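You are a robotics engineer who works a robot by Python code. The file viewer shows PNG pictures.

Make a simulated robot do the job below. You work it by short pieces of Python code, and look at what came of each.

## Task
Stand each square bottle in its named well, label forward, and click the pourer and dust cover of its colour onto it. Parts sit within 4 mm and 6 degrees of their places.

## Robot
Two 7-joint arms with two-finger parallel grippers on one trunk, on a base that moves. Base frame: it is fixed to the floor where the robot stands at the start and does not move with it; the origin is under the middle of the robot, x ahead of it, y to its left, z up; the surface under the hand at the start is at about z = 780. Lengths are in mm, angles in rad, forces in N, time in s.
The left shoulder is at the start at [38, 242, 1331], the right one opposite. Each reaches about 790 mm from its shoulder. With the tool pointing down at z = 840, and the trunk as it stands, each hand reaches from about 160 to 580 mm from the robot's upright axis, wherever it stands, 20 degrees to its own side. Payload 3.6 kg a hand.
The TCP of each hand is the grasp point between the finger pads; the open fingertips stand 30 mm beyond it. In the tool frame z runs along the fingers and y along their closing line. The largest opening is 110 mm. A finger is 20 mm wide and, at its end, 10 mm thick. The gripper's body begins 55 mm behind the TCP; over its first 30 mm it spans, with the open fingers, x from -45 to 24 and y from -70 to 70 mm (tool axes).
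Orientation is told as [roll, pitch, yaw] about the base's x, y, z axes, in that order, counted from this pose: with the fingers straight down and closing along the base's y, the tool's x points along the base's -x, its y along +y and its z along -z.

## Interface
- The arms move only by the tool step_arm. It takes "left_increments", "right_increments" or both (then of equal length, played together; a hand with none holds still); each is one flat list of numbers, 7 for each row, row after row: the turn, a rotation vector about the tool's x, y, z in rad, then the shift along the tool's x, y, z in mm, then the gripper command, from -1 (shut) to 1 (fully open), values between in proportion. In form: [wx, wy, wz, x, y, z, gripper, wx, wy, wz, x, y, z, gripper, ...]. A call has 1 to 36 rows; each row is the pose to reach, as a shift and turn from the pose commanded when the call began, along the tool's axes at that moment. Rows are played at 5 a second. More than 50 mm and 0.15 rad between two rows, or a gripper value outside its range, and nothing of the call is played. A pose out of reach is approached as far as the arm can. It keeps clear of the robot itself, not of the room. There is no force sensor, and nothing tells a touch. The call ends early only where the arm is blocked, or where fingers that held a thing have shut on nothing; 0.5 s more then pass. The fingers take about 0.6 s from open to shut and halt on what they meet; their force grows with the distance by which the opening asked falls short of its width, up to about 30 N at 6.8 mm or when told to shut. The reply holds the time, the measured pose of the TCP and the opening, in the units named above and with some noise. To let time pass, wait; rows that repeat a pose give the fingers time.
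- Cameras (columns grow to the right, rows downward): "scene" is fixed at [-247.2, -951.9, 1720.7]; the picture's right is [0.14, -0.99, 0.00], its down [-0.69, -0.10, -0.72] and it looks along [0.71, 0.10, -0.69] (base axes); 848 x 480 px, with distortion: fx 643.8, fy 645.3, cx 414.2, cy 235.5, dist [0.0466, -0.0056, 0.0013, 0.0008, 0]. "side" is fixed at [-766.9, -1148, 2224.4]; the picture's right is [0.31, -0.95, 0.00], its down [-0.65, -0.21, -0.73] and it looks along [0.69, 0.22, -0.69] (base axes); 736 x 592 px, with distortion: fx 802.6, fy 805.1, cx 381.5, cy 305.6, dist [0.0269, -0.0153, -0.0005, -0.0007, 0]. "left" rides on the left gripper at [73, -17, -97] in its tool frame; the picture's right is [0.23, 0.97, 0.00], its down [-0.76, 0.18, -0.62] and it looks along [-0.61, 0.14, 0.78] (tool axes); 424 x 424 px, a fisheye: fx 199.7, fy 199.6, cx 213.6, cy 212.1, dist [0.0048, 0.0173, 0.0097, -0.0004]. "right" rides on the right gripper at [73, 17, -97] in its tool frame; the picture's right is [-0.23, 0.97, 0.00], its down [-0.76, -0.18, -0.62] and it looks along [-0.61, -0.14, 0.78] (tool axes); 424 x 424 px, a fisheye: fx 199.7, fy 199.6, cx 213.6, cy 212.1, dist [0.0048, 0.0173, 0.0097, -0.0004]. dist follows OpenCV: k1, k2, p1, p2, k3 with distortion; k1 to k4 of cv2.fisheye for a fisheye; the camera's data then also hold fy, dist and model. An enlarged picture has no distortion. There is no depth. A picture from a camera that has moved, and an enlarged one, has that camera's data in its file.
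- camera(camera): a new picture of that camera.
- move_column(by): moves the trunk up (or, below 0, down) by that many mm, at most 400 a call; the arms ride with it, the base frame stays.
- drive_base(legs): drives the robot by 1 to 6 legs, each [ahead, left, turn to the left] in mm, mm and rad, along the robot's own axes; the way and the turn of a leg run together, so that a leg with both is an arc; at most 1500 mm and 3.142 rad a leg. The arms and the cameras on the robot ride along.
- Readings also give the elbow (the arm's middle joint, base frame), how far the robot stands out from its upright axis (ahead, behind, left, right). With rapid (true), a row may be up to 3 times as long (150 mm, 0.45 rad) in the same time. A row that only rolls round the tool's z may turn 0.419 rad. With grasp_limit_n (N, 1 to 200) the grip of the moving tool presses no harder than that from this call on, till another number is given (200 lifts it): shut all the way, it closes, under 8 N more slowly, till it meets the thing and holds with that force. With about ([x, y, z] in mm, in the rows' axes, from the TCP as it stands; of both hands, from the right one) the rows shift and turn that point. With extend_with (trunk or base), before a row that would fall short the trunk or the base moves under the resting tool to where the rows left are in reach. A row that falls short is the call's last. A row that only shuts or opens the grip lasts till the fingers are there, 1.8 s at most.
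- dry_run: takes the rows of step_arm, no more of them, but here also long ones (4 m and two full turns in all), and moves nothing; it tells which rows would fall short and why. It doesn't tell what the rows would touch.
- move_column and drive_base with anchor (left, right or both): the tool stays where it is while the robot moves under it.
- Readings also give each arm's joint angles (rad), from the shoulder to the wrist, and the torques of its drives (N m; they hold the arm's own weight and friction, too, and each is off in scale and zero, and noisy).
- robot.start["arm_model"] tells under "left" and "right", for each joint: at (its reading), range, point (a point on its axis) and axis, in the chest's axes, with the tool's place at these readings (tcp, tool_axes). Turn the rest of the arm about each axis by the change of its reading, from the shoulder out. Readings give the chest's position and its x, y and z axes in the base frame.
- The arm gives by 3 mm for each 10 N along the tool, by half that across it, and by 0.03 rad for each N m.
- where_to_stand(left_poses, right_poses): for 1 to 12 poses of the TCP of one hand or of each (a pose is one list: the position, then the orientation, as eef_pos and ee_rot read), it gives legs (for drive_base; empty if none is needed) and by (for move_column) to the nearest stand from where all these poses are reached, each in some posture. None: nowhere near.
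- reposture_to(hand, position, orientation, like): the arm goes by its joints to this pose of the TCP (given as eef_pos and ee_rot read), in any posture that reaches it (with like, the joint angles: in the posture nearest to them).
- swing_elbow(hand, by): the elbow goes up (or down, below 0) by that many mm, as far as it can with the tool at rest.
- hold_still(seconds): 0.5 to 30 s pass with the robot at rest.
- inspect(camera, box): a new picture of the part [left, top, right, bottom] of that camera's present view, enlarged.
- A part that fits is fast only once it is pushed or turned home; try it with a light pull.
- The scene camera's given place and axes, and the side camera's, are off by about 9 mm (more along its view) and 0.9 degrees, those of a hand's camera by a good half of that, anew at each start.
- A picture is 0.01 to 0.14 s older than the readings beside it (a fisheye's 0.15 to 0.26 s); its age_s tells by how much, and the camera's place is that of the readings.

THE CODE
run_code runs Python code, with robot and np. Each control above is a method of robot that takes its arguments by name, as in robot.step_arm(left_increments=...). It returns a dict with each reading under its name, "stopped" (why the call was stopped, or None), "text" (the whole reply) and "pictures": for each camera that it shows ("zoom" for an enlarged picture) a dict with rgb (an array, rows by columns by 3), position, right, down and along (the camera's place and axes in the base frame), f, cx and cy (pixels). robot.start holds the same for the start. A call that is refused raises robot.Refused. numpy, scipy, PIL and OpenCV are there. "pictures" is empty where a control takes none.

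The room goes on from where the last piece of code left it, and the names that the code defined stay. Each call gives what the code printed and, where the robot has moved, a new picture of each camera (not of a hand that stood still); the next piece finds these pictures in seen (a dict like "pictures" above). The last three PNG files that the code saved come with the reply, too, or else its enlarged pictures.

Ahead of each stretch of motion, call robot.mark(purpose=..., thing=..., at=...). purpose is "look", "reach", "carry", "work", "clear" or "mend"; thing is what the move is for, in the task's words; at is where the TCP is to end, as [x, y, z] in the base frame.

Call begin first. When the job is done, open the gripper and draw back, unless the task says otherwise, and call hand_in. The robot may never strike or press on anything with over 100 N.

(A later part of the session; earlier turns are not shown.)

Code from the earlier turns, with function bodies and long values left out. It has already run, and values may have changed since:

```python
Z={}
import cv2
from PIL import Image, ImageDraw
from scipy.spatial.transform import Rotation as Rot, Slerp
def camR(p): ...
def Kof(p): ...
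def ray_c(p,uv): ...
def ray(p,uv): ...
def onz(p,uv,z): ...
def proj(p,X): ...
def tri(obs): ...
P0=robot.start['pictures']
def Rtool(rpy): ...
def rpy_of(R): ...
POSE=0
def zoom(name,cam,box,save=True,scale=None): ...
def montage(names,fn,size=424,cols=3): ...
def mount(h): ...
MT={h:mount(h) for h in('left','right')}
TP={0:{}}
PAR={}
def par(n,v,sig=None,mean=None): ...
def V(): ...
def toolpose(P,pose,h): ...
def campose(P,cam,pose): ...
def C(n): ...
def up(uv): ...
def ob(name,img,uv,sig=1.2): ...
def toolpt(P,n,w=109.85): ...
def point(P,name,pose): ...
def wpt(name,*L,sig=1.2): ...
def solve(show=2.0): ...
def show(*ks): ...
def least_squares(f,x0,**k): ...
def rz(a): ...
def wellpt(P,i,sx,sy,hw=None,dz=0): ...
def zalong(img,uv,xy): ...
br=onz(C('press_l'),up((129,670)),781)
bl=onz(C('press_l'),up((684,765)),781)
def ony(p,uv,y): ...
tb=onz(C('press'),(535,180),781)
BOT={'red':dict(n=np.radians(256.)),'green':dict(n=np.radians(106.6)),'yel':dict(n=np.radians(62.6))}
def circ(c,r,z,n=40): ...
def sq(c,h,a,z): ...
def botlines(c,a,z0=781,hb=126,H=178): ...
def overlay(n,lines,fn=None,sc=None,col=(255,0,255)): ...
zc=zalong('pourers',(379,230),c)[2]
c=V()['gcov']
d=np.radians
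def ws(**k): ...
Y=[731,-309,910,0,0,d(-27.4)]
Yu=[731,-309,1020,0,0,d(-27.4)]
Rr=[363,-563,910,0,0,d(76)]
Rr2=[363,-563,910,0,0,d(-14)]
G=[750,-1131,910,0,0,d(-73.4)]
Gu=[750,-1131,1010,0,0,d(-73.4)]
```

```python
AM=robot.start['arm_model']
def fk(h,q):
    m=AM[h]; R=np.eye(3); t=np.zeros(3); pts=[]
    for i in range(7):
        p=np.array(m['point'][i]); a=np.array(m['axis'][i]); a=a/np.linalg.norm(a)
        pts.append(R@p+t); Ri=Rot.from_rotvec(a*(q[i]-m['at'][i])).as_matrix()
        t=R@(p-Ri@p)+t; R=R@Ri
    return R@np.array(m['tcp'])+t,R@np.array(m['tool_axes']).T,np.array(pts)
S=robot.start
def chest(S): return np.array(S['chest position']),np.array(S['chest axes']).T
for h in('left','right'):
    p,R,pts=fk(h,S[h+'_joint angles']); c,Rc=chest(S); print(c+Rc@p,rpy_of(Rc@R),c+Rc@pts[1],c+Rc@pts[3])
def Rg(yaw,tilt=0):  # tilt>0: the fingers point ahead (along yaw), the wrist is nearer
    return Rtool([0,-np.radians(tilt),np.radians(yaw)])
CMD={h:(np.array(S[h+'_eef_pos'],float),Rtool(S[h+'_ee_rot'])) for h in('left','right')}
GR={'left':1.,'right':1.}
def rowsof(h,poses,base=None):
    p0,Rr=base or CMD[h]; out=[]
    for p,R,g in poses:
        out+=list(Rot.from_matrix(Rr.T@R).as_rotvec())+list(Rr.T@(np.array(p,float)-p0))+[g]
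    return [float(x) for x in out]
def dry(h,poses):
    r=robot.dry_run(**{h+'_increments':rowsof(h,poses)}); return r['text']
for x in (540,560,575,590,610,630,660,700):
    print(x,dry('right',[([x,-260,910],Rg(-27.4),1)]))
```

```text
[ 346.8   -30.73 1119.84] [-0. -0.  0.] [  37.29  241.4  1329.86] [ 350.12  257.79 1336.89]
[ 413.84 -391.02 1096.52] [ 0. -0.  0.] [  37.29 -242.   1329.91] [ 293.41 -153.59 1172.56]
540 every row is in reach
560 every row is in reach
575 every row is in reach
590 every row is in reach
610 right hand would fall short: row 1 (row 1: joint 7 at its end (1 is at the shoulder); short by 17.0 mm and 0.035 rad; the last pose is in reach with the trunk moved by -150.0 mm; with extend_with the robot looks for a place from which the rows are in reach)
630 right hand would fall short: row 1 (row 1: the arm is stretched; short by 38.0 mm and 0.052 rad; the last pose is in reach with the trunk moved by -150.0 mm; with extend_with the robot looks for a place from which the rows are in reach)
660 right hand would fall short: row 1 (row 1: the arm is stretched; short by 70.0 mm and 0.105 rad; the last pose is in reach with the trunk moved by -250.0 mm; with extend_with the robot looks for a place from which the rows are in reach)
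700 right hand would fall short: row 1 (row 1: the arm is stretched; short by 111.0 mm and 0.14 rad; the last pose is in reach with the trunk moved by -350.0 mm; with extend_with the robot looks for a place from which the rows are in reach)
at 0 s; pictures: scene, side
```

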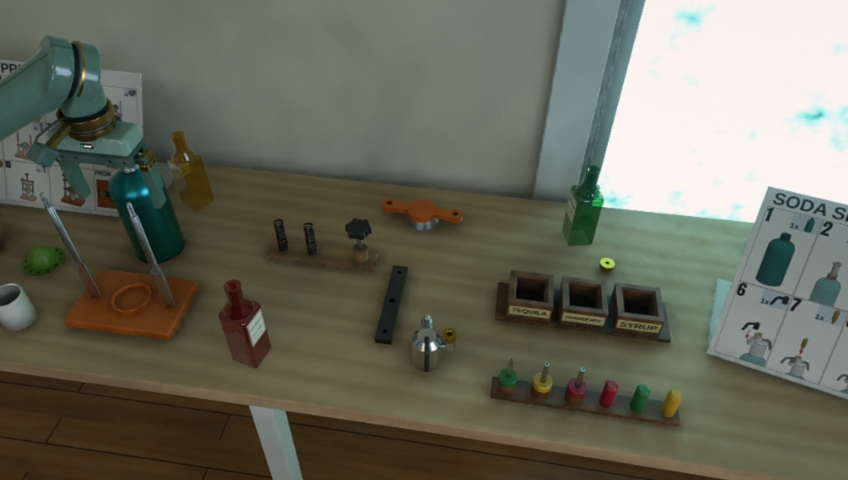

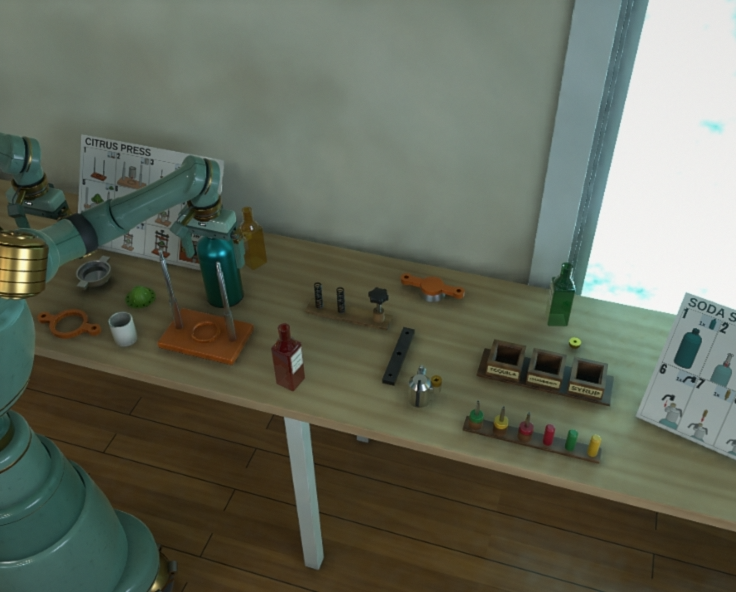

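```python
def fkJ(h,q):
    m=AM[h]; R=np.eye(3); t=np.zeros(3); pts=[];ax=[]
    for i in range(7):
        p=np.array(m['point'][i]); a=np.array(m['axis'][i]); a=a/np.linalg.norm(a)
        pts.append(R@p+t); ax.append(R@a); Ri=cv2.Rodrigues(a*(q[i]-m['at'][i]))[0]
        t=R@(p-Ri@p)+t; R=R@Ri
    e=R@np.array(m['tcp'])+t; pts=np.array(pts);ax=np.array(ax)
    return e,R@np.array(m['tool_axes']).T,pts,np.vstack([np.cross(ax,e-pts).T/300,ax.T])
def ik(h,q,p,R,ch,it=40,ez=None):
    c,Rc=ch; pl=Rc.T@(np.array(p,float)-c); Rl=Rc.T@R; q=np.array(q,float)
    for k in range(it):
        e,Re,pts,J=fkJ(h,q); err=np.r_[(pl-e)/300,Rot.from_matrix(Rl@Re.T).as_rotvec()]
        if ez is not None:
            Je=np.zeros(7); Je[:3]=(np.cross(J[3:,:3].T,pts[3]-pts[:3])@Rc.T)[:,2]/300
            J=np.vstack([J,Je*.1]); err=np.r_[err,.1*(ez-(c+Rc@pts[3])[2])/300]
        if np.abs(err).max()<1e-4: break
        dq=J.T@np.linalg.solve(J@J.T+1e-4*np.eye(len(err)),err); q=q+dq*min(1,0.3/np.abs(dq).max())
    return q,np.linalg.norm(err[:3])*300,c+Rc@pts[3]
def chest_at(x,y,hd,by): return np.array([x,y,0])+rz(np.radians(hd))@np.array([18-by*0.17,0,1330.6+by]),rz(np.radians(hd))@Rot.from_euler('y',0.05-by*0.0001).as_matrix()
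def sim(h,q,poses,ch,ez=None,n=8):
    for p,R in poses:
        e,Re,_=fk(h,q); e=ch[0]+ch[1]@e; Re=ch[1]@Re; sl=Slerp([0,1],Rot.from_matrix([Re,R]))
        for s in np.linspace(0,1,n+1)[1:]: q,er,el=ik(h,q,e+(np.array(p)-e)*s,sl(s).as_matrix(),ch,ez=ez)
        print(np.array(p),np.degrees(rpy_of(R)).round(),q,round(er,1),el.round())
    return q
qr=S['right_joint angles'];ql=S['left_joint angles']
ch=chest_at(110,-50,0,-100)
q=sim('right',qr,[([720,-330,1010],Rg(-27.4)),([731,-309,910],Rg(-27.4))],ch)
ch2=chest_at(120,-980,0,-100)
q=sim('right',q,[([600,-1200,1000],Rg(30)),([550,-1038,1000],Rg(90)),([550,-1038,916],Rg(90))],ch2)
print('elbow out')
for q0 in ([1.4,0.3,1.4,1.8,-2.1,1.78,-2.2],[1.4,0.3,1.4,1.8,-1,-1.78,-1.0],[1.4,0.3,-1.4,1.8,2.1,1.78,2.2],[1.4,0.3,-1.4,1.8,1,-1.78,1]):
    e,Re,pts=fk('right',q0); print(q0,e,Re[:,2],pts[3])
```

```text
[ 720 -330 1010] [  0.   0. -27.] [1.11 0.01 0.13 0.97 1.05 3.56 1.52] 0.0 [ 450. -298. 1101.]
[ 731 -309  910] [  0.   0. -27.] [ 1.06  0.08 -0.14  0.73  0.9   4.15  1.24] 0.0 [ 442. -313. 1086.]
[  600 -1200  1000] [ 0.  0. 30.] [ 0.92 -0.67  0.68  1.76  0.93  2.7   0.75] 0.0 [  383. -1043.  1080.]
[  550 -1038  1000] [ 0.  0. 90.] [ 0.67 -1.1   0.45  1.8   1.03  2.35  0.28] 0.0 [ 284. -949. 1119.]
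[  550 -1038   916] [ 0.  0. 90.] [ 0.45 -0.96  0.34  1.72  1.34  2.19  0.48] 0.0 [ 271. -971. 1068.]
elbow out
[1.4, 0.3, 1.4, 1.8, -2.1, 1.78, -2.2] [ 225.31 -602.89  211.35] [0.15 0.09 0.98] [ 305.6  -361.19  -43.95]
[1.4, 0.3, 1.4, 1.8, -1, -1.78, -1.0] [ 150.21 -668.23 -153.64] [-0.24 -0.25 -0.94] [ 305.6  -361.19  -43.95]
[1.4, 0.3, -1.4, 1.8, 2.1, 1.78, 2.2] [555.49 -34.16  60.88] [ 0.93 -0.05  0.36] [ 322.33 -306.35  -46.76]
[1.4, 0.3, -1.4, 1.8, 1, -1.78, 1] [ 538.85   -6.64 -106.57] [ 0.85  0.1  -0.52] [ 322.33 -306.35  -46.76]
at 0 s; pictures: none, as the robot has not moved
```

```python
def wrap(a): return (a+np.pi)%(2*np.pi)-np.pi
def ik3(h,q,p,R,ch,q3,it=60):
    c,Rc=ch; pl=Rc.T@(np.array(p,float)-c); Rl=Rc.T@R; q=np.array(q,float); q[2]=q3; I=[0,1,3,4,5,6]
    for k in range(it):
        e,Re,pts,J=fkJ(h,q); err=np.r_[(pl-e)/300,Rot.from_matrix(Rl@Re.T).as_rotvec()]; J=J[:,I]
        if np.abs(err).max()<1e-3: return wrap(q),c+Rc@pts[3]
        dq=J.T@np.linalg.solve(J@J.T+1e-3*np.eye(6),err); q[I]+=dq*min(1,0.5/np.abs(dq).max())
    return None,None
rng=np.random.default_rng(0)
def postures(h,p,R,ch,q3s=(0,-.6,-1.2,-1.7)):
    rg=np.array(AM[h]['range'])
    for q3 in q3s:
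        found={}
        for t in range(10):
            q,el=ik3(h,[1.2,.3,q3,1.3,rng.uniform(-3,3),(-1)**t*1.8,rng.uniform(-3,3)],p,R,ch,q3)
            if q is not None and q[3]>0.2 and abs(q[1])<1.5 and q[0]>-1.1: found[q[5]>0]=(q,el)
            if len(found)==2: break
        for k in sorted(found): q,el=found[k]; print('   ',q,el.round(),'ok' if ((q>rg[:,0])&(q<rg[:,1])).all() else 'LIMIT')
for nme,p,R,c in [('yel',[731,-309,910],Rg(-27.4),ch),('yel up',[720,-330,1010],Rg(-27.4),ch),('teq',[550,-1038,916],Rg(90),ch2),('green',[750,-1131,910],Rg(16.6,20),ch2),('syr',[550,-1228,916],Rg(90,20),ch2),('pour',[359,-1008,843],Rg(90),ch2),('cap',[550,-1133,1090],Rg(90),ch2),('cap',[550,-1133,1090],Rg(0),ch2)]:
    print(nme); postures('right',p,R,c)
```

```text
yel
    [ 1.06  0.03  0.    0.73  0.76 -2.14  1.19] [ 442. -302. 1085.] ok
    [1.06 0.03 0.   0.73 2.42 2.14 2.86] [ 442. -302. 1085.] ok
    [ 1.12  0.23 -0.6   0.73  1.31 -2.03  1.35] [ 444. -348. 1100.] ok
    [ 1.12  0.23 -0.6   0.73  3.09  2.03  3.14] [ 444. -348. 1100.] LIMIT
    [ 1.28  0.36 -1.2   0.73  1.73 -1.79  1.36] [ 451. -376. 1136.] ok
    [ 1.28  0.36 -1.2   0.73 -2.52  1.79 -2.89] [ 451. -375. 1136.] ok
    [ 1.45  0.38 -1.7   0.73  2.07 -1.57  1.3 ] [ 459. -380. 1172.] ok
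    [ 1.45  0.38 -1.7   0.73 -2.    1.57 -2.77] [ 459. -380. 1172.] ok
yel up
    [ 1.11  0.08  0.    0.97  1.22 -2.73  1.61] [ 449. -316. 1100.] ok
    [1.11 0.08 0.   0.97 2.01 2.73 2.4 ] [ 449. -316. 1100.] ok
    [ 1.2   0.35 -0.6   0.97  1.68 -2.45  1.69] [ 445. -384. 1126.] ok
    [ 1.19  0.35 -0.6   0.98  2.93  2.45  2.93] [ 445. -384. 1125.] LIMIT
    [ 1.41  0.51 -1.2   0.97  1.96 -2.07  1.59] [ 446. -420. 1178.] ok
    [ 1.41  0.51 -1.2   0.97 -2.57  2.06 -2.95] [ 446. -420. 1178.] ok
    [ 1.63  0.53 -1.7   0.97  2.19 -1.77  1.46] [ 448. -425. 1227.] ok
    [ 1.64  0.53 -1.7   0.97 -2.04  1.77 -2.77] [ 448. -425. 1227.] ok
teq
    [ 0.38 -0.66  0.    1.72  0.43 -2.68 -0.54] [  279. -1029.  1005.] LIMIT
    [ 0.38 -0.66  0.    1.72  1.31  2.67  0.34] [  279. -1029.  1005.] LIMIT
    [ 1.02  0.33 -1.2   1.72  1.8  -2.22  0.44] [  429. -1297.  1063.] ok
    [ 1.02  0.33 -1.2   1.72 -2.92  2.22  2.  ] [  429. -1297.  1063.] LIMIT
    [ 1.42  0.38 -1.7   1.72  1.85 -1.68  0.31] [  467. -1310.  1162.] ok
    [ 1.42  0.38 -1.7   1.72 -2.31  1.68  2.44] [  467. -1310.  1162.] ok
green
    [ 0.81 -0.16  0.    1.14  0.56 -1.88  0.39] [  406. -1173.  1025.] ok
    [ 0.81 -0.16  0.    1.14  2.49  1.88  2.33] [  406. -1173.  1025.] ok
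    [ 0.92  0.18 -0.6   1.14  1.06 -1.76  0.71] [  424. -1261.  1045.] ok
    [ 0.92  0.18 -0.6   1.14  3.11  1.76  2.76] [  424. -1262.  1045.] LIMIT
    [ 1.17  0.38 -1.2   1.14  1.39 -1.46  0.84] [  448. -1311.  1106.] ok
    [ 1.17  0.38 -1.2   1.14 -2.6   1.46  3.14] [  448. -1311.  1106.] LIMIT
    [ 1.43  0.41 -1.7   1.14  1.62 -1.17  0.86] [  466. -1318.  1167.] ok
    [ 1.43  0.41 -1.7   1.14 -2.16  1.17 -2.92] [  466. -1318.  1167.] ok
syr
    [ 0.58  0.83 -0.6   1.86  1.88 -1.92 -0.29] [  306. -1441.  1049.] ok
    [ 0.58  0.83 -0.6   1.86 -2.5   1.92  1.61] [  306. -1441.  1049.] ok
    [ 1.    1.03 -1.2   1.86  1.9  -1.47 -0.42] [  328. -1476.  1130.] ok
    [ 1.    1.03 -1.2   1.86 -2.09  1.47  1.88] [  328. -1476.  1130.] ok
    [ 1.39  1.06 -1.7   1.86  1.95 -1.21 -0.5 ] [  347. -1479.  1183.] ok
    [ 1.39  1.06 -1.7   1.86 -1.86  1.21  1.97] [  347. -1479.  1183.] ok
pour
    [-0.28 -0.32 -0.6   2.12  0.56 -2.57 -0.21] [  101. -1108.   947.] ok
    [-0.28 -0.32 -0.6   2.12  1.62  2.57  0.85] [  101. -1108.   947.] ok
    [ 0.41  0.26 -1.2   2.12  1.53 -2.6   0.86] [  291. -1275.   944.] ok
    [ 0.41  0.26 -1.2   2.12  2.54  2.6   1.88] [  291. -1275.   944.] ok
    [ 0.95  0.32 -1.7   2.12  1.5  -2.    0.91] [  410. -1293.  1035.] ok
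    [ 0.95  0.32 -1.7   2.12 -2.96  1.99  2.73] [  410. -1293.  1036.] LIMIT
cap
    [ 1.46  0.64 -1.2   1.93  2.44 -2.38  0.59] [  439. -1387.  1196.] ok
    [ 1.46  0.64 -1.2   1.93 -2.5   2.38  1.93] [  439. -1387.  1196.] ok
    [ 1.87  0.68 -1.7   1.93  2.34 -1.85  0.25] [  428. -1396.  1288.] ok
    [ 1.87  0.68 -1.7   1.93 -1.98  1.85  2.22] [  428. -1396.  1288.] ok
cap
    [ 1.46  0.64 -1.2   1.93  2.44 -2.38  2.16] [  438. -1387.  1196.] ok
    [ 1.46  0.64 -1.2   1.93 -2.5   2.38 -2.78] [  439. -1387.  1196.] ok
    [ 1.87  0.68 -1.7   1.93  2.34 -1.85  1.82] [  428. -1396.  1288.] ok
    [ 1.87  0.68 -1.7   1.94 -1.98  1.85 -2.49] [  428. -1396.  1288.] ok
at 0 s; pictures: none, as the robot has not moved
```

```python
for uv in [(460,27),(265,37),(232,150),(195,257),(185,300),(162,357),(140,420),(135,438)]:
    o,dd=ray(C('body_l'),up(uv)); print(uv,ony(C('body_l'),up(uv),0),'slope',dd[0]/dd[2],dd[1]/dd[2],o)
zoom('body_l2','left',[200,0,320,30])
```

```text
(460, 27) [ 204.22    0.   1092.45] slope 0.5851915802908416 -0.3682055918782745 [ 273.99  -43.9  1211.68]
(265, 37) [ 61.87   0.   800.2 ] slope 0.5155041442277004 -0.10669481228066395 [ 273.99  -43.9  1211.68]
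(232, 150) [ 88.3    0.   775.09] slope 0.42532780988544067 -0.10055696506756526 [ 273.99  -43.9  1211.68]
(195, 257) [107.38   0.   686.47] slope 0.3172197979113036 -0.08358977992414102 [ 273.99  -43.9  1211.68]
(185, 300) [134.16   0.   690.77] slope 0.26843855088388063 -0.08428061649617634 [ 273.99  -43.9  1211.68]
(162, 357) [148.06   0.   553.94] slope 0.19145674962683296 -0.06674702439204586 [ 273.99  -43.9  1211.68]
(140, 420) [193.12   0.   356.9 ] slope 0.094608203172575 -0.05136060245671874 [ 273.99  -43.9  1211.68]
(135, 438) [216.38   0.   319.37] slope 0.06456322949081453 -0.049200658878879505 [ 273.99  -43.9  1211.68]
at 0 s; pictures: body_l2.png
```

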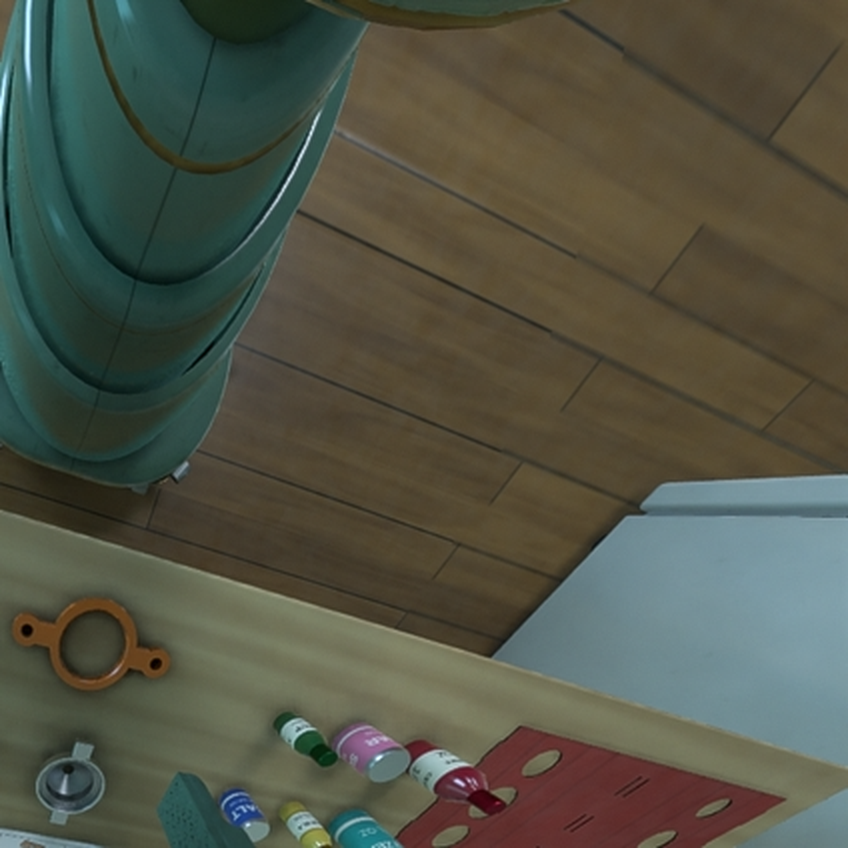

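```python
ch0=chest(S)
qT,el=ik3('right',[1.6,.4,-1.7,1,2.1,-1.7,1.5],[585,-175,1170],Rg(-27.4),ch0,-1.7);print(qT,el)
for s in np.linspace(0,1,21):
    q=np.array(qr)*(1-s)+qT*s; e,R,pts=fk('right',q); e=ch0[0]+ch0[1]@e; R=ch0[1]@R
    print(round(s,2),e.round(),(e+R@[0,65,30]).round(),(e+R@[0,-65,30]).round(),(e+R@[90,20,-90]).round(),(ch0[0]+ch0[1]@pts[3]).round())
print(dry('left',[([243,437,1160],Rg(-14),1)]))
chF=chest_at(120,-1000,0,-100)
for nme,p,R in [('red',[363,-563,910],Rg(-14)),('cran',[550,-1133,916],Rg(-90))]:
    print(nme); postures('left',p,R,chF,(-1.2,-1.7))
```

```text
[ 1.74  0.36 -1.7   1.02  2.31 -1.89  1.73] [ 337.59 -325.83 1361.09]
0.0 [ 414. -391. 1097.] [ 414. -326. 1067.] [ 414. -456. 1067.] [ 324. -371. 1186.] [ 293. -154. 1173.]
0.05 [ 431. -422. 1145.] [ 420. -366. 1101.] [ 441. -491. 1132.] [ 339. -395. 1232.] [ 302. -162. 1183.]
0.1 [ 451. -449. 1205.] [ 433. -410. 1148.] [ 470. -518. 1210.] [ 356. -412. 1285.] [ 311. -171. 1194.]
0.15 [ 472. -468. 1276.] [ 451. -448. 1211.] [ 499. -530. 1300.] [ 373. -420. 1344.] [ 318. -179. 1205.]
0.2 [ 493. -472. 1356.] [ 472. -475. 1288.] [ 525. -521. 1397.] [ 389. -416. 1407.] [ 324. -187. 1217.]
0.25 [ 512. -458. 1440.] [ 493. -484. 1376.] [ 546. -490. 1495.] [ 403. -398. 1471.] [ 330. -194. 1228.]
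0.3 [ 528. -424. 1522.] [ 512. -470. 1469.] [ 562. -434. 1584.] [ 413. -365. 1530.] [ 334. -202. 1239.]
0.35 [ 539. -369. 1594.] [ 529. -431. 1559.] [ 571. -357. 1657.] [ 420. -320. 1581.] [ 338. -209. 1250.]
0.4 [ 546. -298. 1650.] [ 541. -368. 1636.] [ 575. -264. 1706.] [ 425. -264. 1619.] [ 342. -216. 1260.]
0.45 [ 550. -217. 1684.] [ 550. -288. 1693.] [ 575. -165. 1727.] [ 429. -202. 1642.] [ 344. -224. 1271.]
0.5 [ 553. -131. 1693.] [ 557. -195. 1724.] [ 573.  -67. 1717.] [ 432. -138. 1648.] [ 347. -232. 1281.]
0.55 [ 556.  -50. 1676.] [ 564. -100. 1726.] [ 572.   20. 1678.] [ 437.  -78. 1637.] [ 348. -239. 1290.]
0.6 [ 561.   20. 1636.] [ 571.  -12. 1699.] [ 573.   88. 1615.] [ 443.  -25. 1610.] [ 349. -247. 1299.]
0.65 [ 567.   71. 1576.] [ 581.   60. 1646.] [ 575.  129. 1536.] [ 451.   15. 1570.] [ 350. -256. 1308.]
0.7 [ 575.   99. 1504.] [ 592.  111. 1573.] [ 579.  143. 1448.] [ 461.   41. 1522.] [ 350. -265. 1317.]
0.75 [ 583.  103. 1427.] [ 604.  135. 1488.] [ 583.  127. 1360.] [ 473.   51. 1469.] [ 349. -274. 1325.]
0.8 [ 591.   82. 1352.] [ 615.  130. 1399.] [ 585.   85. 1281.] [ 485.   44. 1415.] [ 348. -283. 1333.]
0.85 [ 596.   39. 1284.] [ 623.   98. 1314.] [ 584.   22. 1216.] [ 496.   21. 1364.] [ 346. -293. 1340.]
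0.9 [ 597.  -22. 1230.] [ 627.   43. 1239.] [ 579.  -56. 1170.] [ 506.  -15. 1320.] [ 344. -304. 1347.]
0.95 [ 594.  -95. 1191.] [ 625.  -31. 1180.] [ 569. -143. 1145.] [ 512.  -61. 1285.] [ 341. -315. 1354.]
1.0 [ 585. -175. 1170.] [ 615. -117. 1140.] [ 555. -233. 1140.] [ 514. -116. 1260.] [ 338. -326. 1361.]
every row is in reach
red
cran
    [ 1.06 -0.29 -1.2   1.08  1.57 -2.14  0.37] [ 426. -872. 1082.] ok
    [ 1.06 -0.29 -1.2   1.08 -3.05  2.14  2.03] [ 426. -873. 1082.] LIMIT
    [ 1.4  -0.25 -1.7   1.08  1.92 -1.68  0.29] [ 461. -862. 1159.] ok
    [ 1.4  -0.25 -1.7   1.08 -2.25  1.68  2.42] [ 461. -862. 1159.] ok
at 0 s; pictures: scene, side
```

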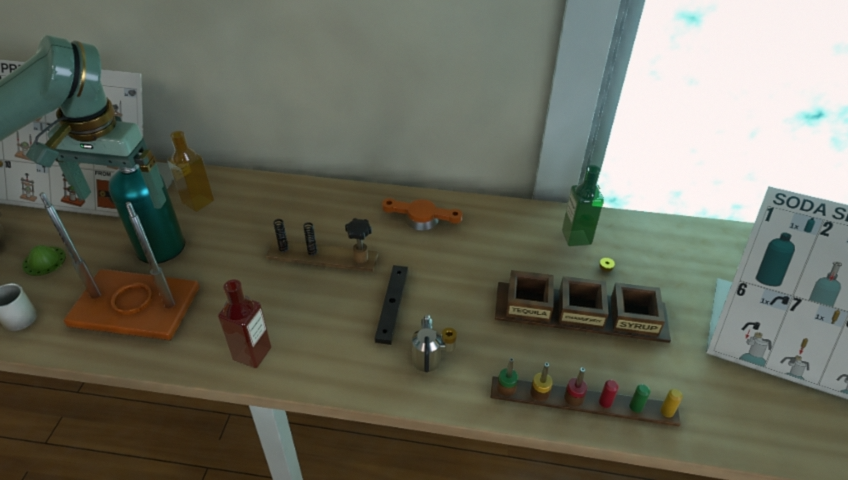

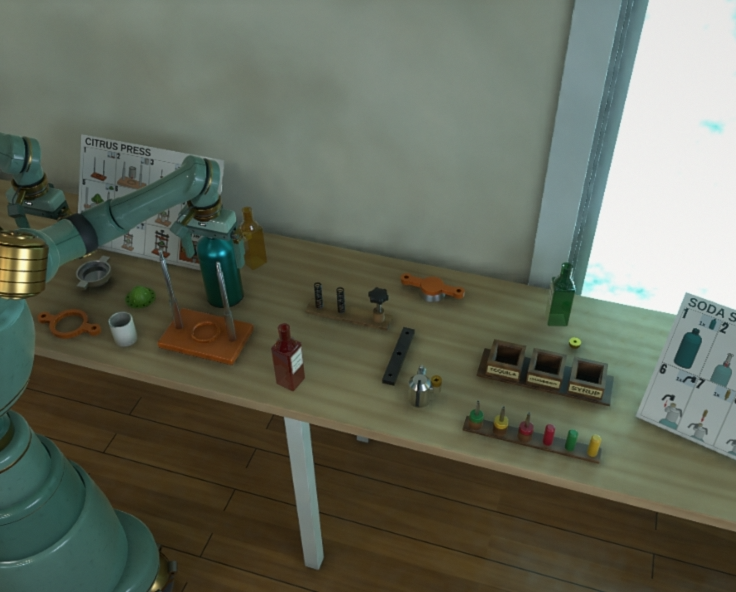

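```python
print('wheels',[onz(C('body_l'),up(u),100).round() for u in [(240,430),(200,448),(65,408),(28,365)]],[onz(C('body_r'),up(u),100).round() for u in [(25,290),(33,380),(80,398)]])
print('base shell',[onz(C('body_l'),up(u),230).round() for u in [(283,330),(260,400),(180,446),(100,425),(50,380),(28,290),(40,225)]])
print('ring',[onz(C('body_l'),up(u),775).round() for u in [(152,0),(165,65),(195,120),(232,150),(280,153),(330,125),(370,85)]])
print('skirt',[onz(C('body_l'),up(u),700).round() for u in [(88,0),(90,120),(120,240),(185,300),(270,270),(340,160),(390,60)]])
def chest_at(x,y,hd,by=0): return np.array([x,y,0])+rz(np.radians(hd))@np.array([18-by*0.17,0,1330.6+by]),rz(np.radians(hd))@Rot.from_euler('y',0.05-by*0.0001).as_matrix()
def post(nme,p,yaw,ch,q3s=(-1.2,-1.7,-2.1)):
    rg=np.array(AM['left']['range'])
    for q3 in q3s:
        for t in range(12):
            q,el=ik3('left',[1.3,rng.uniform(0,1.4),q3,1.5,1.9,-1.7,rng.uniform(-2,3)],p,Rg(yaw),ch,q3)
            if q is not None and q[5]<0 and q[3]>.2 and q[0]>-1.15: print('  ',nme,q,el.round(),'' if ((q>rg[:,0])&(q<rg[:,1])).all() else 'LIMIT');break
for st in [(100,-180,-40)]:
    print(st);c=chest_at(*st); post('yel',[731,-309,910],-27.4,c)
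for st in [(115,-1270,-20)]:
    print(st);c=chest_at(*st)
    for a in [('teq',[550,-1038,916],90),('red',[363,-563,910],76),('cran',[550,-1133,916],0),('green',[750,-1131,910],-73.4),('syr',[550,-1228,916],0),('gp',[359,-1008,843],0),('yc',[359,-1263,835],0),('cap',[550,-1038,1090],0),('cap',[550,-1228,1090],0)]: post(*a,c)
```

```text
wheels [array([130., 251., 100.]), array([183., 171., 100.]), array([ 190., -162.,  100.]), array([ 141., -252.,  100.])] [array([  39., -242.,  100.]), array([ 139., -246.,  100.]), array([ 181., -166.,  100.])]
base shell [array([  1., 229., 230.]), array([ 96., 235., 230.]), array([200., 102., 230.]), array([208., -73., 230.]), array([ 167., -184.,  230.]), array([  65., -237.,  230.]), array([  -8., -224.,  230.])]
ring [array([ 55., -68., 775.]), array([ 71., -54., 775.]), array([ 84., -29., 775.]), array([ 88.,   0., 775.]), array([ 82.,  32., 775.]), array([ 65.,  59., 775.]), array([ 47.,  76., 775.])]
skirt [array([  28., -116.,  700.]), array([  70., -106.,  700.]), array([119., -69., 700.]), array([137.,  -1., 700.]), array([102.,  68., 700.]), array([ 40.,  94., 700.]), array([ -4., 104., 700.])]
(100, -180, -40)
   yel [ 1.08  0.45 -1.2   0.75  1.61 -1.55  0.94] [ 552.  -99. 1189.] 
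   yel [ 1.26  0.47 -1.7   0.74  1.94 -1.34  0.9 ] [ 565. -105. 1222.] 
   yel [ 1.39  0.43 -2.1   0.74  2.23 -1.17  0.82] [ 569. -120. 1248.] 
(115, -1270, -20)
   teq [ 0.66  1.23 -1.2   1.94  1.47 -1.4   3.07] [ 409. -817. 1228.] LIMIT
   teq [ 1.07  1.24 -1.7   1.94  1.47 -1.23  3.09] [ 432. -824. 1260.] LIMIT
   teq [ 1.4   1.2  -2.1   1.94  1.47 -1.09  3.1 ] [ 451. -835. 1286.] LIMIT
   red [-0.54  1.6  -1.2   0.96 -2.57 -0.78  0.02] [ 339. -761. 1310.] 
   red [-0.01  1.6  -1.7   0.96 -2.63 -0.77  0.05] [ 335. -760. 1310.] 
   red [ 0.42  1.61 -2.1   0.96 -2.68 -0.76  0.07] [ 332. -759. 1311.] 
   cran [ 0.73  0.96 -1.2   1.91  1.47 -1.63  1.75] [ 441. -875. 1180.] 
   cran [ 1.12  0.99 -1.7   1.91  1.49 -1.37  1.77] [ 476. -883. 1233.] 
   cran [ 1.43  0.93 -2.1   1.9   1.49 -1.15  1.79] [ 501. -903. 1275.] 
   green [ 1.05  0.57 -1.2   0.85  1.64 -1.54 -0.24] [  508. -1001.  1189.] 
   green [ 1.25  0.59 -1.7   0.85  1.92 -1.32 -0.28] [  524. -1002.  1227.] 
   green [ 1.4   0.55 -2.1   0.85  2.19 -1.14 -0.37] [  535. -1015.  1255.] 
   syr [ 0.78  0.68 -1.2   1.77  1.49 -1.81  1.92] [ 464. -954. 1144.] 
   syr [ 1.16  0.71 -1.7   1.77  1.54 -1.47  1.94] [ 508. -962. 1213.] 
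   syr [ 1.45  0.63 -2.1   1.77  1.59 -1.17  1.94] [ 533. -990. 1270.] 
   gp [ 0.05  1.29 -1.2   2.2   0.75 -1.14  1.87] [ 343. -785. 1217.] 
   gp [ 0.5   1.3  -1.7   2.2   0.7  -1.08  1.99] [ 375. -795. 1229.] 
   gp [ 0.85  1.27 -2.1   2.2   0.65 -1.03  2.11] [ 401. -808. 1238.] 
   yc [ 0.29  0.46 -1.2   1.93  1.01 -1.92  2.19] [ 347. -975. 1049.] 
   yc [ 0.72  0.51 -1.7   1.93  1.11 -1.65  2.42] [ 440. -996. 1102.] 
   yc [ 1.05  0.4  -2.1   1.93  1.13 -1.38  2.6 ] [  495. -1045.  1158.] 
   cap [ 1.11  1.43 -1.2   2.21  2.   -1.81  1.69] [ 400. -792. 1304.] 
   cap [ 1.57  1.44 -1.7   2.21  1.99 -1.72  1.66] [ 403. -792. 1323.] 
   cap [ 1.94  1.42 -2.1   2.21  1.98 -1.64  1.63] [ 405. -794. 1339.] 
   cap [ 1.18  0.78 -1.2   2.04  2.08 -2.18  2.3 ] [ 510. -945. 1235.] 
   cap [ 1.59  0.81 -1.7   2.04  2.02 -1.74  2.12] [ 525. -942. 1319.] 
   cap [ 1.91  0.73 -2.1   2.04  2.02 -1.4   1.99] [ 526. -960. 1388.]
at 0 s; pictures: none, as the robot has not moved
```

```python
def upd(r,moved=()):
    global S,POSE
    S=r; POSE+=1; TP[POSE]={h:(np.array(r[h+'_eef_pos'],float),Rtool(r[h+'_ee_rot'])) for h in('left','right')}
    print('stopped',r['stopped'],'| t',r['time'],'pose',POSE,'\n L',r['left_eef_pos'],np.degrees(r['left_ee_rot']),'w',r['left_gripper_width'],'\n q',r['left_joint angles'],'elbow',r['left_elbow'],'\n tau',r['left_joint torques'],'\n R',r['right_eef_pos'],'base',r['robot x, y, heading'],'chest',r['chest position'])
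def leg(a,b):
    th=b[2]-a[2]; dl=rz(-a[2])[:2,:2]@(np.array(b[:2],float)-np.array(a[:2]))
    Vm=np.eye(2) if abs(th)<1e-4 else np.array([[np.sin(th),np.cos(th)-1],[1-np.cos(th),np.sin(th)]])/th
    return [float(x) for x in np.linalg.solve(Vm,dl)]+[float(th)]
def drive(*stands):
    a=list(S['robot x, y, heading']); legs=[]
    for s in stands: b=[s[0],s[1],np.radians(s[2])]; legs.append(leg(a,b)); a=b
    r=robot.drive_base(legs=legs); upd(r); print(legs,r['stands out'])
    for h in CMD: CMD[h]=TP[POSE][h]
    return r
robot.mark(purpose='reach',thing='tequila bottle',at=[731,-309,910])
r=drive((70,-250,-42)); print(r['text'])
```

```text
stopped None | t 2.9 pose 1 
 L [305.2, -509.4, 1120.0] [  0.06   0.11 -42.4 ] w 109.9 
 q [1.651, 0.145, -1.665, 1.831, 2.131, -1.778, 2.238] elbow [503.0, -299.3, 1338.2] 
 tau [13.41, 0.03, 8.74, 0.37, 0.04, 0.1, -0.05] 
 R [111.6, -820.8, 1095.9] base [66.8, -247.0, -0.745] chest [82.5, -264.5, 1332.5]
[[159.62615615041503, -214.35520533256565, -0.7330382858376184]] [474.0, 306.0, 313.0, 461.0]
time: 2.9
left_eef_pos: [305.2, -509.4, 1120.0]
left_ee_rot: [0.001, 0.002, -0.74]
left_gripper_width: 109.9
left_joint angles: [1.651, 0.145, -1.665, 1.831, 2.131, -1.778, 2.238]
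left_joint torques: [13.41, 0.03, 8.74, 0.37, 0.04, 0.1, -0.05]
left_elbow: [503.0, -299.3, 1338.2]
right_eef_pos: [111.6, -820.8, 1095.9]
right_ee_rot: [0.0, -0.001, -0.74]
right_gripper_width: 109.8
right_joint angles: [1.014, -0.363, 0.965, 1.852, 0.887, 2.735, 0.764]
right_joint torques: [16.0, 0.94, -4.47, 3.21, 0.08, -0.24, 0.1]
right_elbow: [180.8, -560.9, 1172.5]
trunk travel left (down, up): [-445.0, 318.0]
robot x, y, heading: [66.8, -247.0, -0.745]
stands out: [474.0, 306.0, 313.0, 461.0]
chest position: [82.5, -264.5, 1332.5]
chest axes: [[0.737, -0.6741, -0.0499], [0.6749, 0.7379, 0.0006], [0.0364, -0.0341, 0.9988]]
at 3 s; pictures: scene, right, left, side
```

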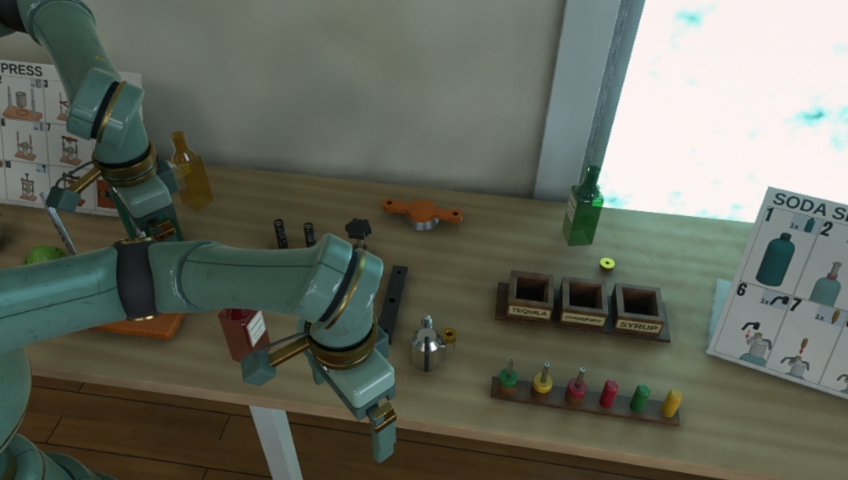

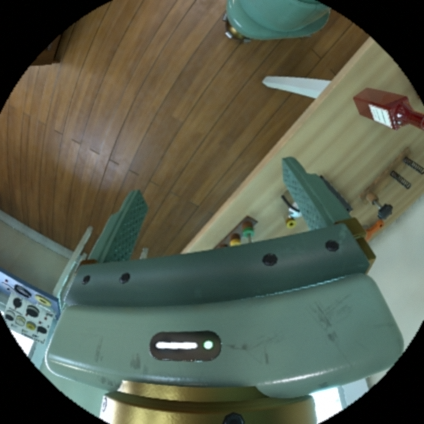

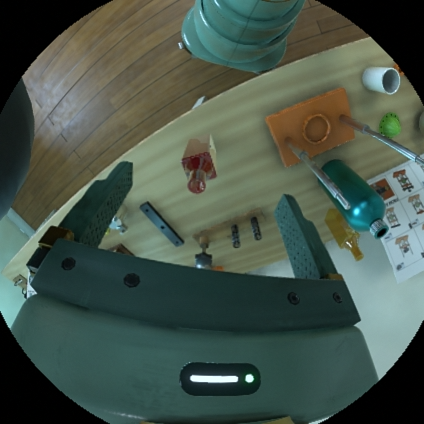

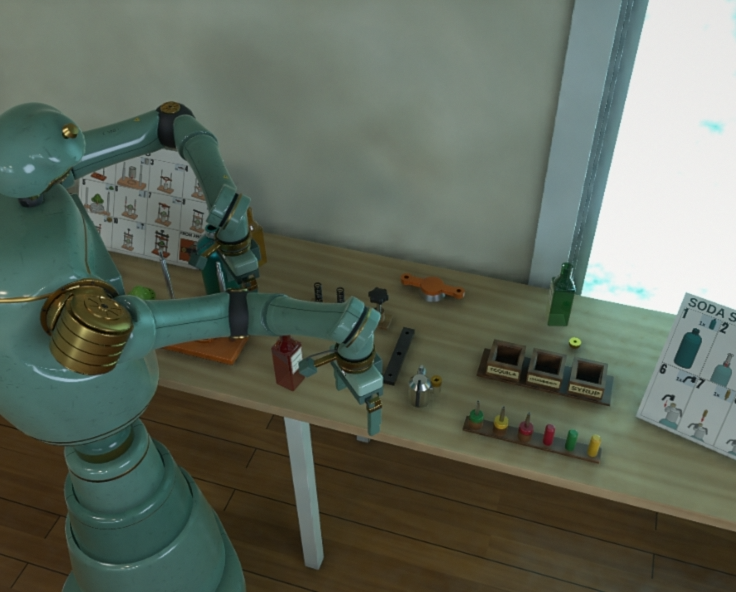

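```python
def full(cam):
    p=dict(P0[cam],cam=cam,pose=POSE); return C(p)
def zat(name,cam,X,half=None,save=False):
    u,v=proj(full(cam),X)[0]; half=half or (25 if cam in MT else 40)
    W,H=P0[cam]['rgb'].shape[1::-1]
    zoom(name,cam,[max(0,u-half),max(0,v-half),min(W,u+half),min(H,v+half)],save=save); return name
def rectify(n,c,z,half,res=0.1):
    p=C(n); g=np.arange(-half,half+1e-6,res); A,B=np.meshgrid(g,g)   # columns: -y, rows: -x
    uv=proj(p,np.c_[c[0]-B.ravel(),c[1]-A.ravel(),np.full(A.size,z)]).astype(np.float32)
    return cv2.remap(p['rgb'],uv[:,0].reshape(A.shape),uv[:,1].reshape(A.shape),cv2.INTER_CUBIC)
from scipy.ndimage import map_coordinates, gaussian_filter
from scipy.optimize import minimize
def fitcirc(n,X,r,search=4,dr=0.8,arc=None):
    p=C(n); res=0.1; half=r+search+3; I=rectify(n,X,X[2],half,res).astype(float)
    pix=np.linalg.norm(np.array(X)-p['position'])/p['f']; sg=max(1.5,0.6*pix/res)
    gx=gaussian_filter(I,(sg,sg,0),order=(0,1,0)); gy=gaussian_filter(I,(sg,sg,0),order=(1,0,0))
    a=np.linspace(0,2*np.pi,72,endpoint=False) if arc is None else np.radians(np.linspace(arc[0],arc[1],60))
    cs,sn=-np.sin(a),-np.cos(a); m=half/res
    def score(T):
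        T=np.atleast_2d(T); u=m-T[:,1:2]/res+T[:,2:3]/res*cs; v=m-T[:,0:1]/res+T[:,2:3]/res*sn
        g=np.stack([map_coordinates(gx[...,k],[v,u],order=1)*cs+map_coordinates(gy[...,k],[v,u],order=1)*sn for k in range(3)],-1)
        return np.sqrt(np.linalg.norm(g,axis=-1)).mean(1)
    g=np.arange(-search,search+.01,.25); T=np.array(np.meshgrid(g,g,r+np.arange(-dr,dr+.01,.2))).reshape(3,-1).T
    t=T[np.argmax(score(T))]; t=minimize(lambda t:-score(t)[0],t,method='Nelder-Mead',options=dict(initial_simplex=np.vstack([t,t+.1*np.eye(3)]),xatol=.01)).x
    Xc=np.array([X[0]+t[0],X[1]+t[1],X[2]]); return Xc,t[2],proj(p,Xc)[0]
def tiles(items,fn,size=424,cols=3):
    M=Image.new('RGB',(size*min(cols,len(items)),size*((len(items)+cols-1)//cols)))
    for i,(n,lines) in enumerate(items):
        p=C(n); uv=np.vstack([proj(p,l) for l in lines]); c=(uv.max(0)+uv.min(0))/2; h=max((uv.max(0)-uv.min(0)).max()*.8,25)
        s=size/(2*h); im=Image.fromarray(cv2.warpAffine(p['rgb'],np.array([[s,0,-(c[0]-h)*s],[0,s,-(c[1]-h)*s]]),(size,size),flags=cv2.INTER_CUBIC)); dr=ImageDraw.Draw(im)
        for l in lines:
            for x in (proj(p,l)-(c-h))*s: dr.ellipse([x[0]-1,x[1]-1,x[0]+1,x[1]+1],fill=(255,0,255))
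        dr.text((3,3),n,fill=(255,255,255)); M.paste(im,((i%cols)*size,(i//cols)*size))
    M.save(fn)
RAD={'redtop':13.6,'yeltop':13.6,'greentop':13.6,'bar1':4,'bar2':5.4,'bar3':4,'washer':3,'gtip':3,'ytip':3,'rtip':3,'rcov':7,'gcov':7,'ycov':7,'oh3':6,'oh4':6,'gold':4.8}
PEND={}
def look(cam,names,search=4,fn='look.png'):
    it=[]
    for k in names:
        X=V()[k]; n=zat('%s_%s%d'%(k,cam,POSE),cam,X); Xc,r,uv=fitcirc(n,X,RAD[k],search); PEND[n]=(k,uv); it.append((n,[circ(Xc,r,Xc[2],16)])); print(n,'shift',(Xc-X)[:2],'r',round(r,2))
    tiles(it,fn)
def addpose(pose,h,sig=(1.2,1.2,1.2,.4,.4,.4)):
    k='tp%s%s'%(pose,h)
    if k not in PAR: par(k,np.zeros(6),sig)
def accept(skip=(),sig=1.0):
    for n,(k,uv) in PEND.items():
        if n in skip or k in skip: continue
        ob(k,n,uv,sig)
        if Z[n]['cam'] in MT: addpose(Z[n]['pose'],Z[n]['cam'])
    PEND.clear()
look('left',['redtop','yeltop','bar1','bar2','bar3'],search=8)
look('right',['bar3','gtip','ytip','gold'],search=8,fn='look2.png')
zoom('pl1','left',[290,100,424,200]);
```

```text
redtop_left1 shift [-0.76 -1.71] r 13.5
yeltop_left1 shift [-1.   -1.45] r 13.57
bar1_left1 shift [-0.06 -1.91] r 4.73
bar2_left1 shift [ 0.04 -1.97] r 6.49
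bar3_left1 shift [-0.42 -1.87] r 4.68
bar3_right1 shift [-2.5  -1.65] r 3.81
gtip_right1 shift [-8.1  8.3] r 4.16
ytip_right1 shift [ 8.01 -7.69] r 2.63
gold_right1 shift [-2.35 -1.67] r 4.92
at 3 s; pictures: look.png, look2.png, pl1.png
```

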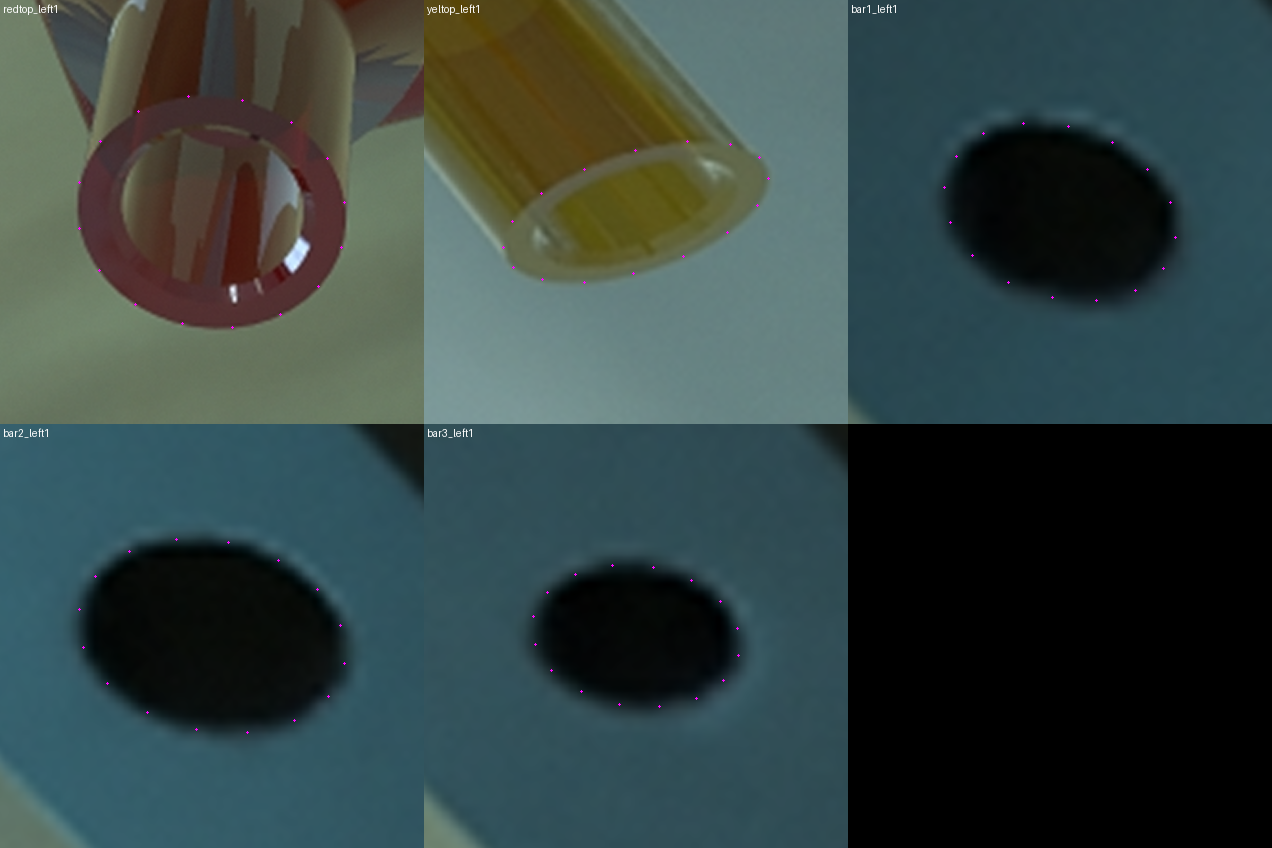

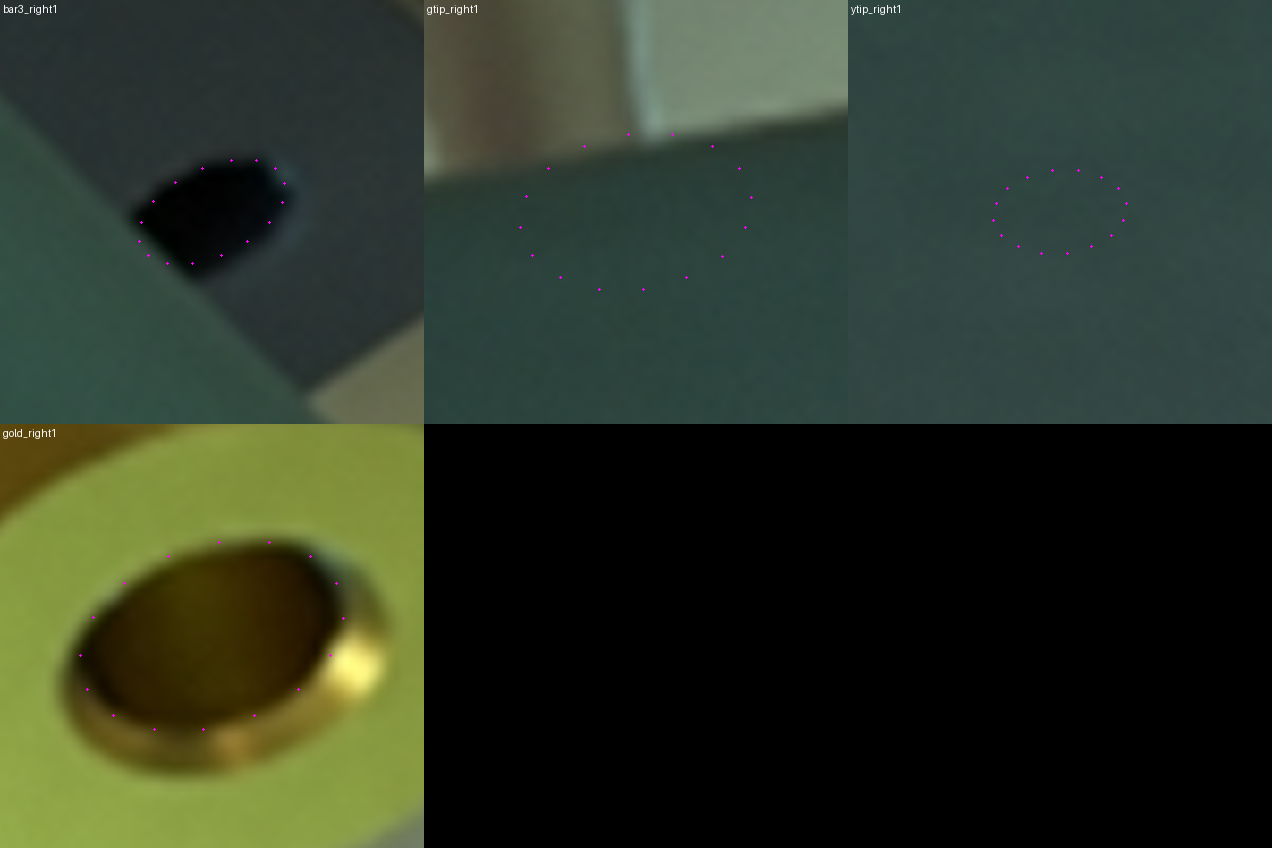

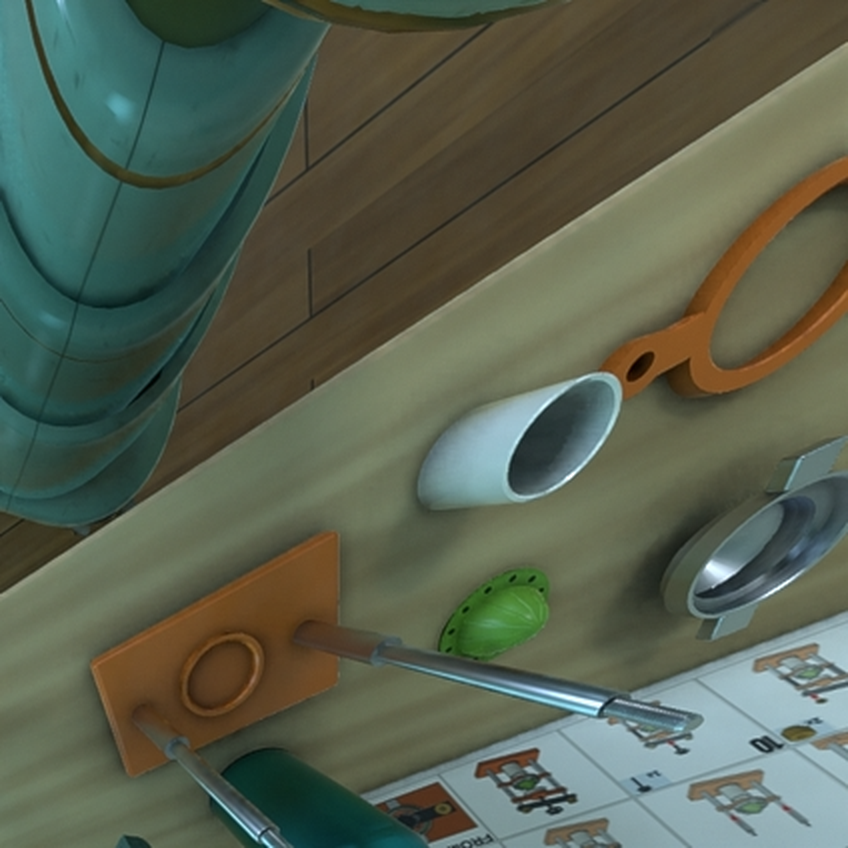

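```python
accept(skip=('bar3_right1','gtip','ytip'),sig=0.6)
ob('oh1','pl1',up((641,366)),.8);ob('ring','pl1',up((223,674)),1.2);ob('postL','pl1',up((693,723)),1.5)
solve();show('c_left','yeltop','redtop','greentop','rack','gtip','ycov','bar2','tp1left')
RAD.update(redtop=13.5,yeltop=13.5,greentop=13.5,bar1=4.75,bar2=6.5,bar3=4.75)
def gw(w): return float(np.clip(w/55.-1,-1,1))
def plan(h,wps,v=36.,w=0.11,blend=35.,g=None,gspan=(0,.6),nmin=2,start=None):
    """wps: list of (pos,R). Rounded corners, eased timing."""
    p0,Rs0=start or CMD[h]; P=[np.array(p0,float)]+[np.array(a[0],float) for a in wps]; Rs=[Rs0]+[a[1] for a in wps]
    seg=np.array([max(np.linalg.norm(P[i+1]-P[i])/(wps[i][2] if len(wps[i])>2 else v),Rot.from_matrix(Rs[i].T@Rs[i+1]).magnitude()/w,1e-3) for i in range(len(wps))])
    T=np.r_[0,np.cumsum(seg)]; sl=Slerp(T,Rot.from_matrix(Rs)); P=np.array(P)
    win=blend/18.; n=max(nmin,int(np.ceil(T[-1]+win))); out=[]
    for k in range(1,n+1):
        t=k/n*(T[-1]+win); ts=np.clip(np.linspace(t-win,t,21),0,T[-1])
        p=np.array([np.interp(ts,T,P[:,j]).mean() for j in range(3)]); R=sl(ts).mean().as_matrix()
        gg=GR[h] if g is None else GR[h]+(g-GR[h])*float(k/n>gspan[0])
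        out.append((p,R,gg))
    return out
def play(poses,h='left',**k):
    for i in range(0,len(poses),36):
        part=poses[i:i+36]
        r=robot.step_arm(**{h+'_increments':rowsof(h,part)},**k)
        CMD[h]=(np.array(part[-1][0],float),part[-1][1]); GR[h]=part[-1][2]
        if r['stopped']: print(r['text']); break
    upd(r)
    if r['stopped']: CMD[h]=TP[POSE][h]
    print(' rows',len(poses),'err',TP[POSE][h][0]-CMD[h][0],np.degrees(Rot.from_matrix(TP[POSE][h][1]@CMD[h][1].T).as_rotvec()))
    extra=[k for k in r if k not in robot.start]
    if extra: print({k:r[k] for k in extra})
    return r
y=V()['yeltop']
pl=plan('left',[([480,-455,1110],Rg(-37)),([700,-335,1070],Rg(-29)),([y[0],y[1],1015],Rg(-27.4))],g=gw(80),gspan=(.3,1))
print(len(pl),dry('left',pl+[([y[0],y[1],910],Rg(-27.4),gw(80))]))
for p in pl: print(p[0].round(),end=' ')
```

```text
rms 0.30966676520889014 n 138
c_left [ 2.9   4.21 -3.34  3.19 -3.01  4.9 ] +- [1.73 1.42 1.16 0.18 0.41 0.77]
yeltop [ 731.94 -309.15  958.98] +- [1.68 1.01 1.01]
redtop [ 362.   -564.09  958.99] +- [0.58 0.42 0.97]
greentop [  750.58 -1134.21   958.99] +- [2.14 1.48 1.02]
rack [  550.93 -1136.49    -4.66    95.57    39.29   826.99] +- [1.38 1.36 1.8  0.22 0.11 1.38]
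gtip [  359.04 -1010.36   866.43] +- [2.09 1.11 2.55]
ycov [  358.22 -1267.12   839.36] +- [1.76 1.57 2.02]
bar2 [ 510.64 -787.33  791.3 ] +- [1.   0.85 1.21]
tp1left [ 0.52 -0.25 -0.35  0.09  0.17 -0.03] +- [1.04 1.05 1.08 0.34 0.36 0.36]
16 every row is in reach
[ 314. -507. 1119.] [ 340. -498. 1118.] [ 375. -488. 1116.] [ 409. -477. 1114.] [ 443. -466. 1112.] [ 477. -454. 1109.] [ 509. -439. 1105.] [ 540. -422. 1099.] [ 571. -405. 1093.] [ 603. -388. 1088.] [ 634. -371. 1082.] [ 665. -354. 1076.] [ 693. -338. 1066.] [ 715. -323. 1045.] [ 727. -313. 1023.] [ 732. -309. 1015.]
at 3 s; pictures: scene, side
```

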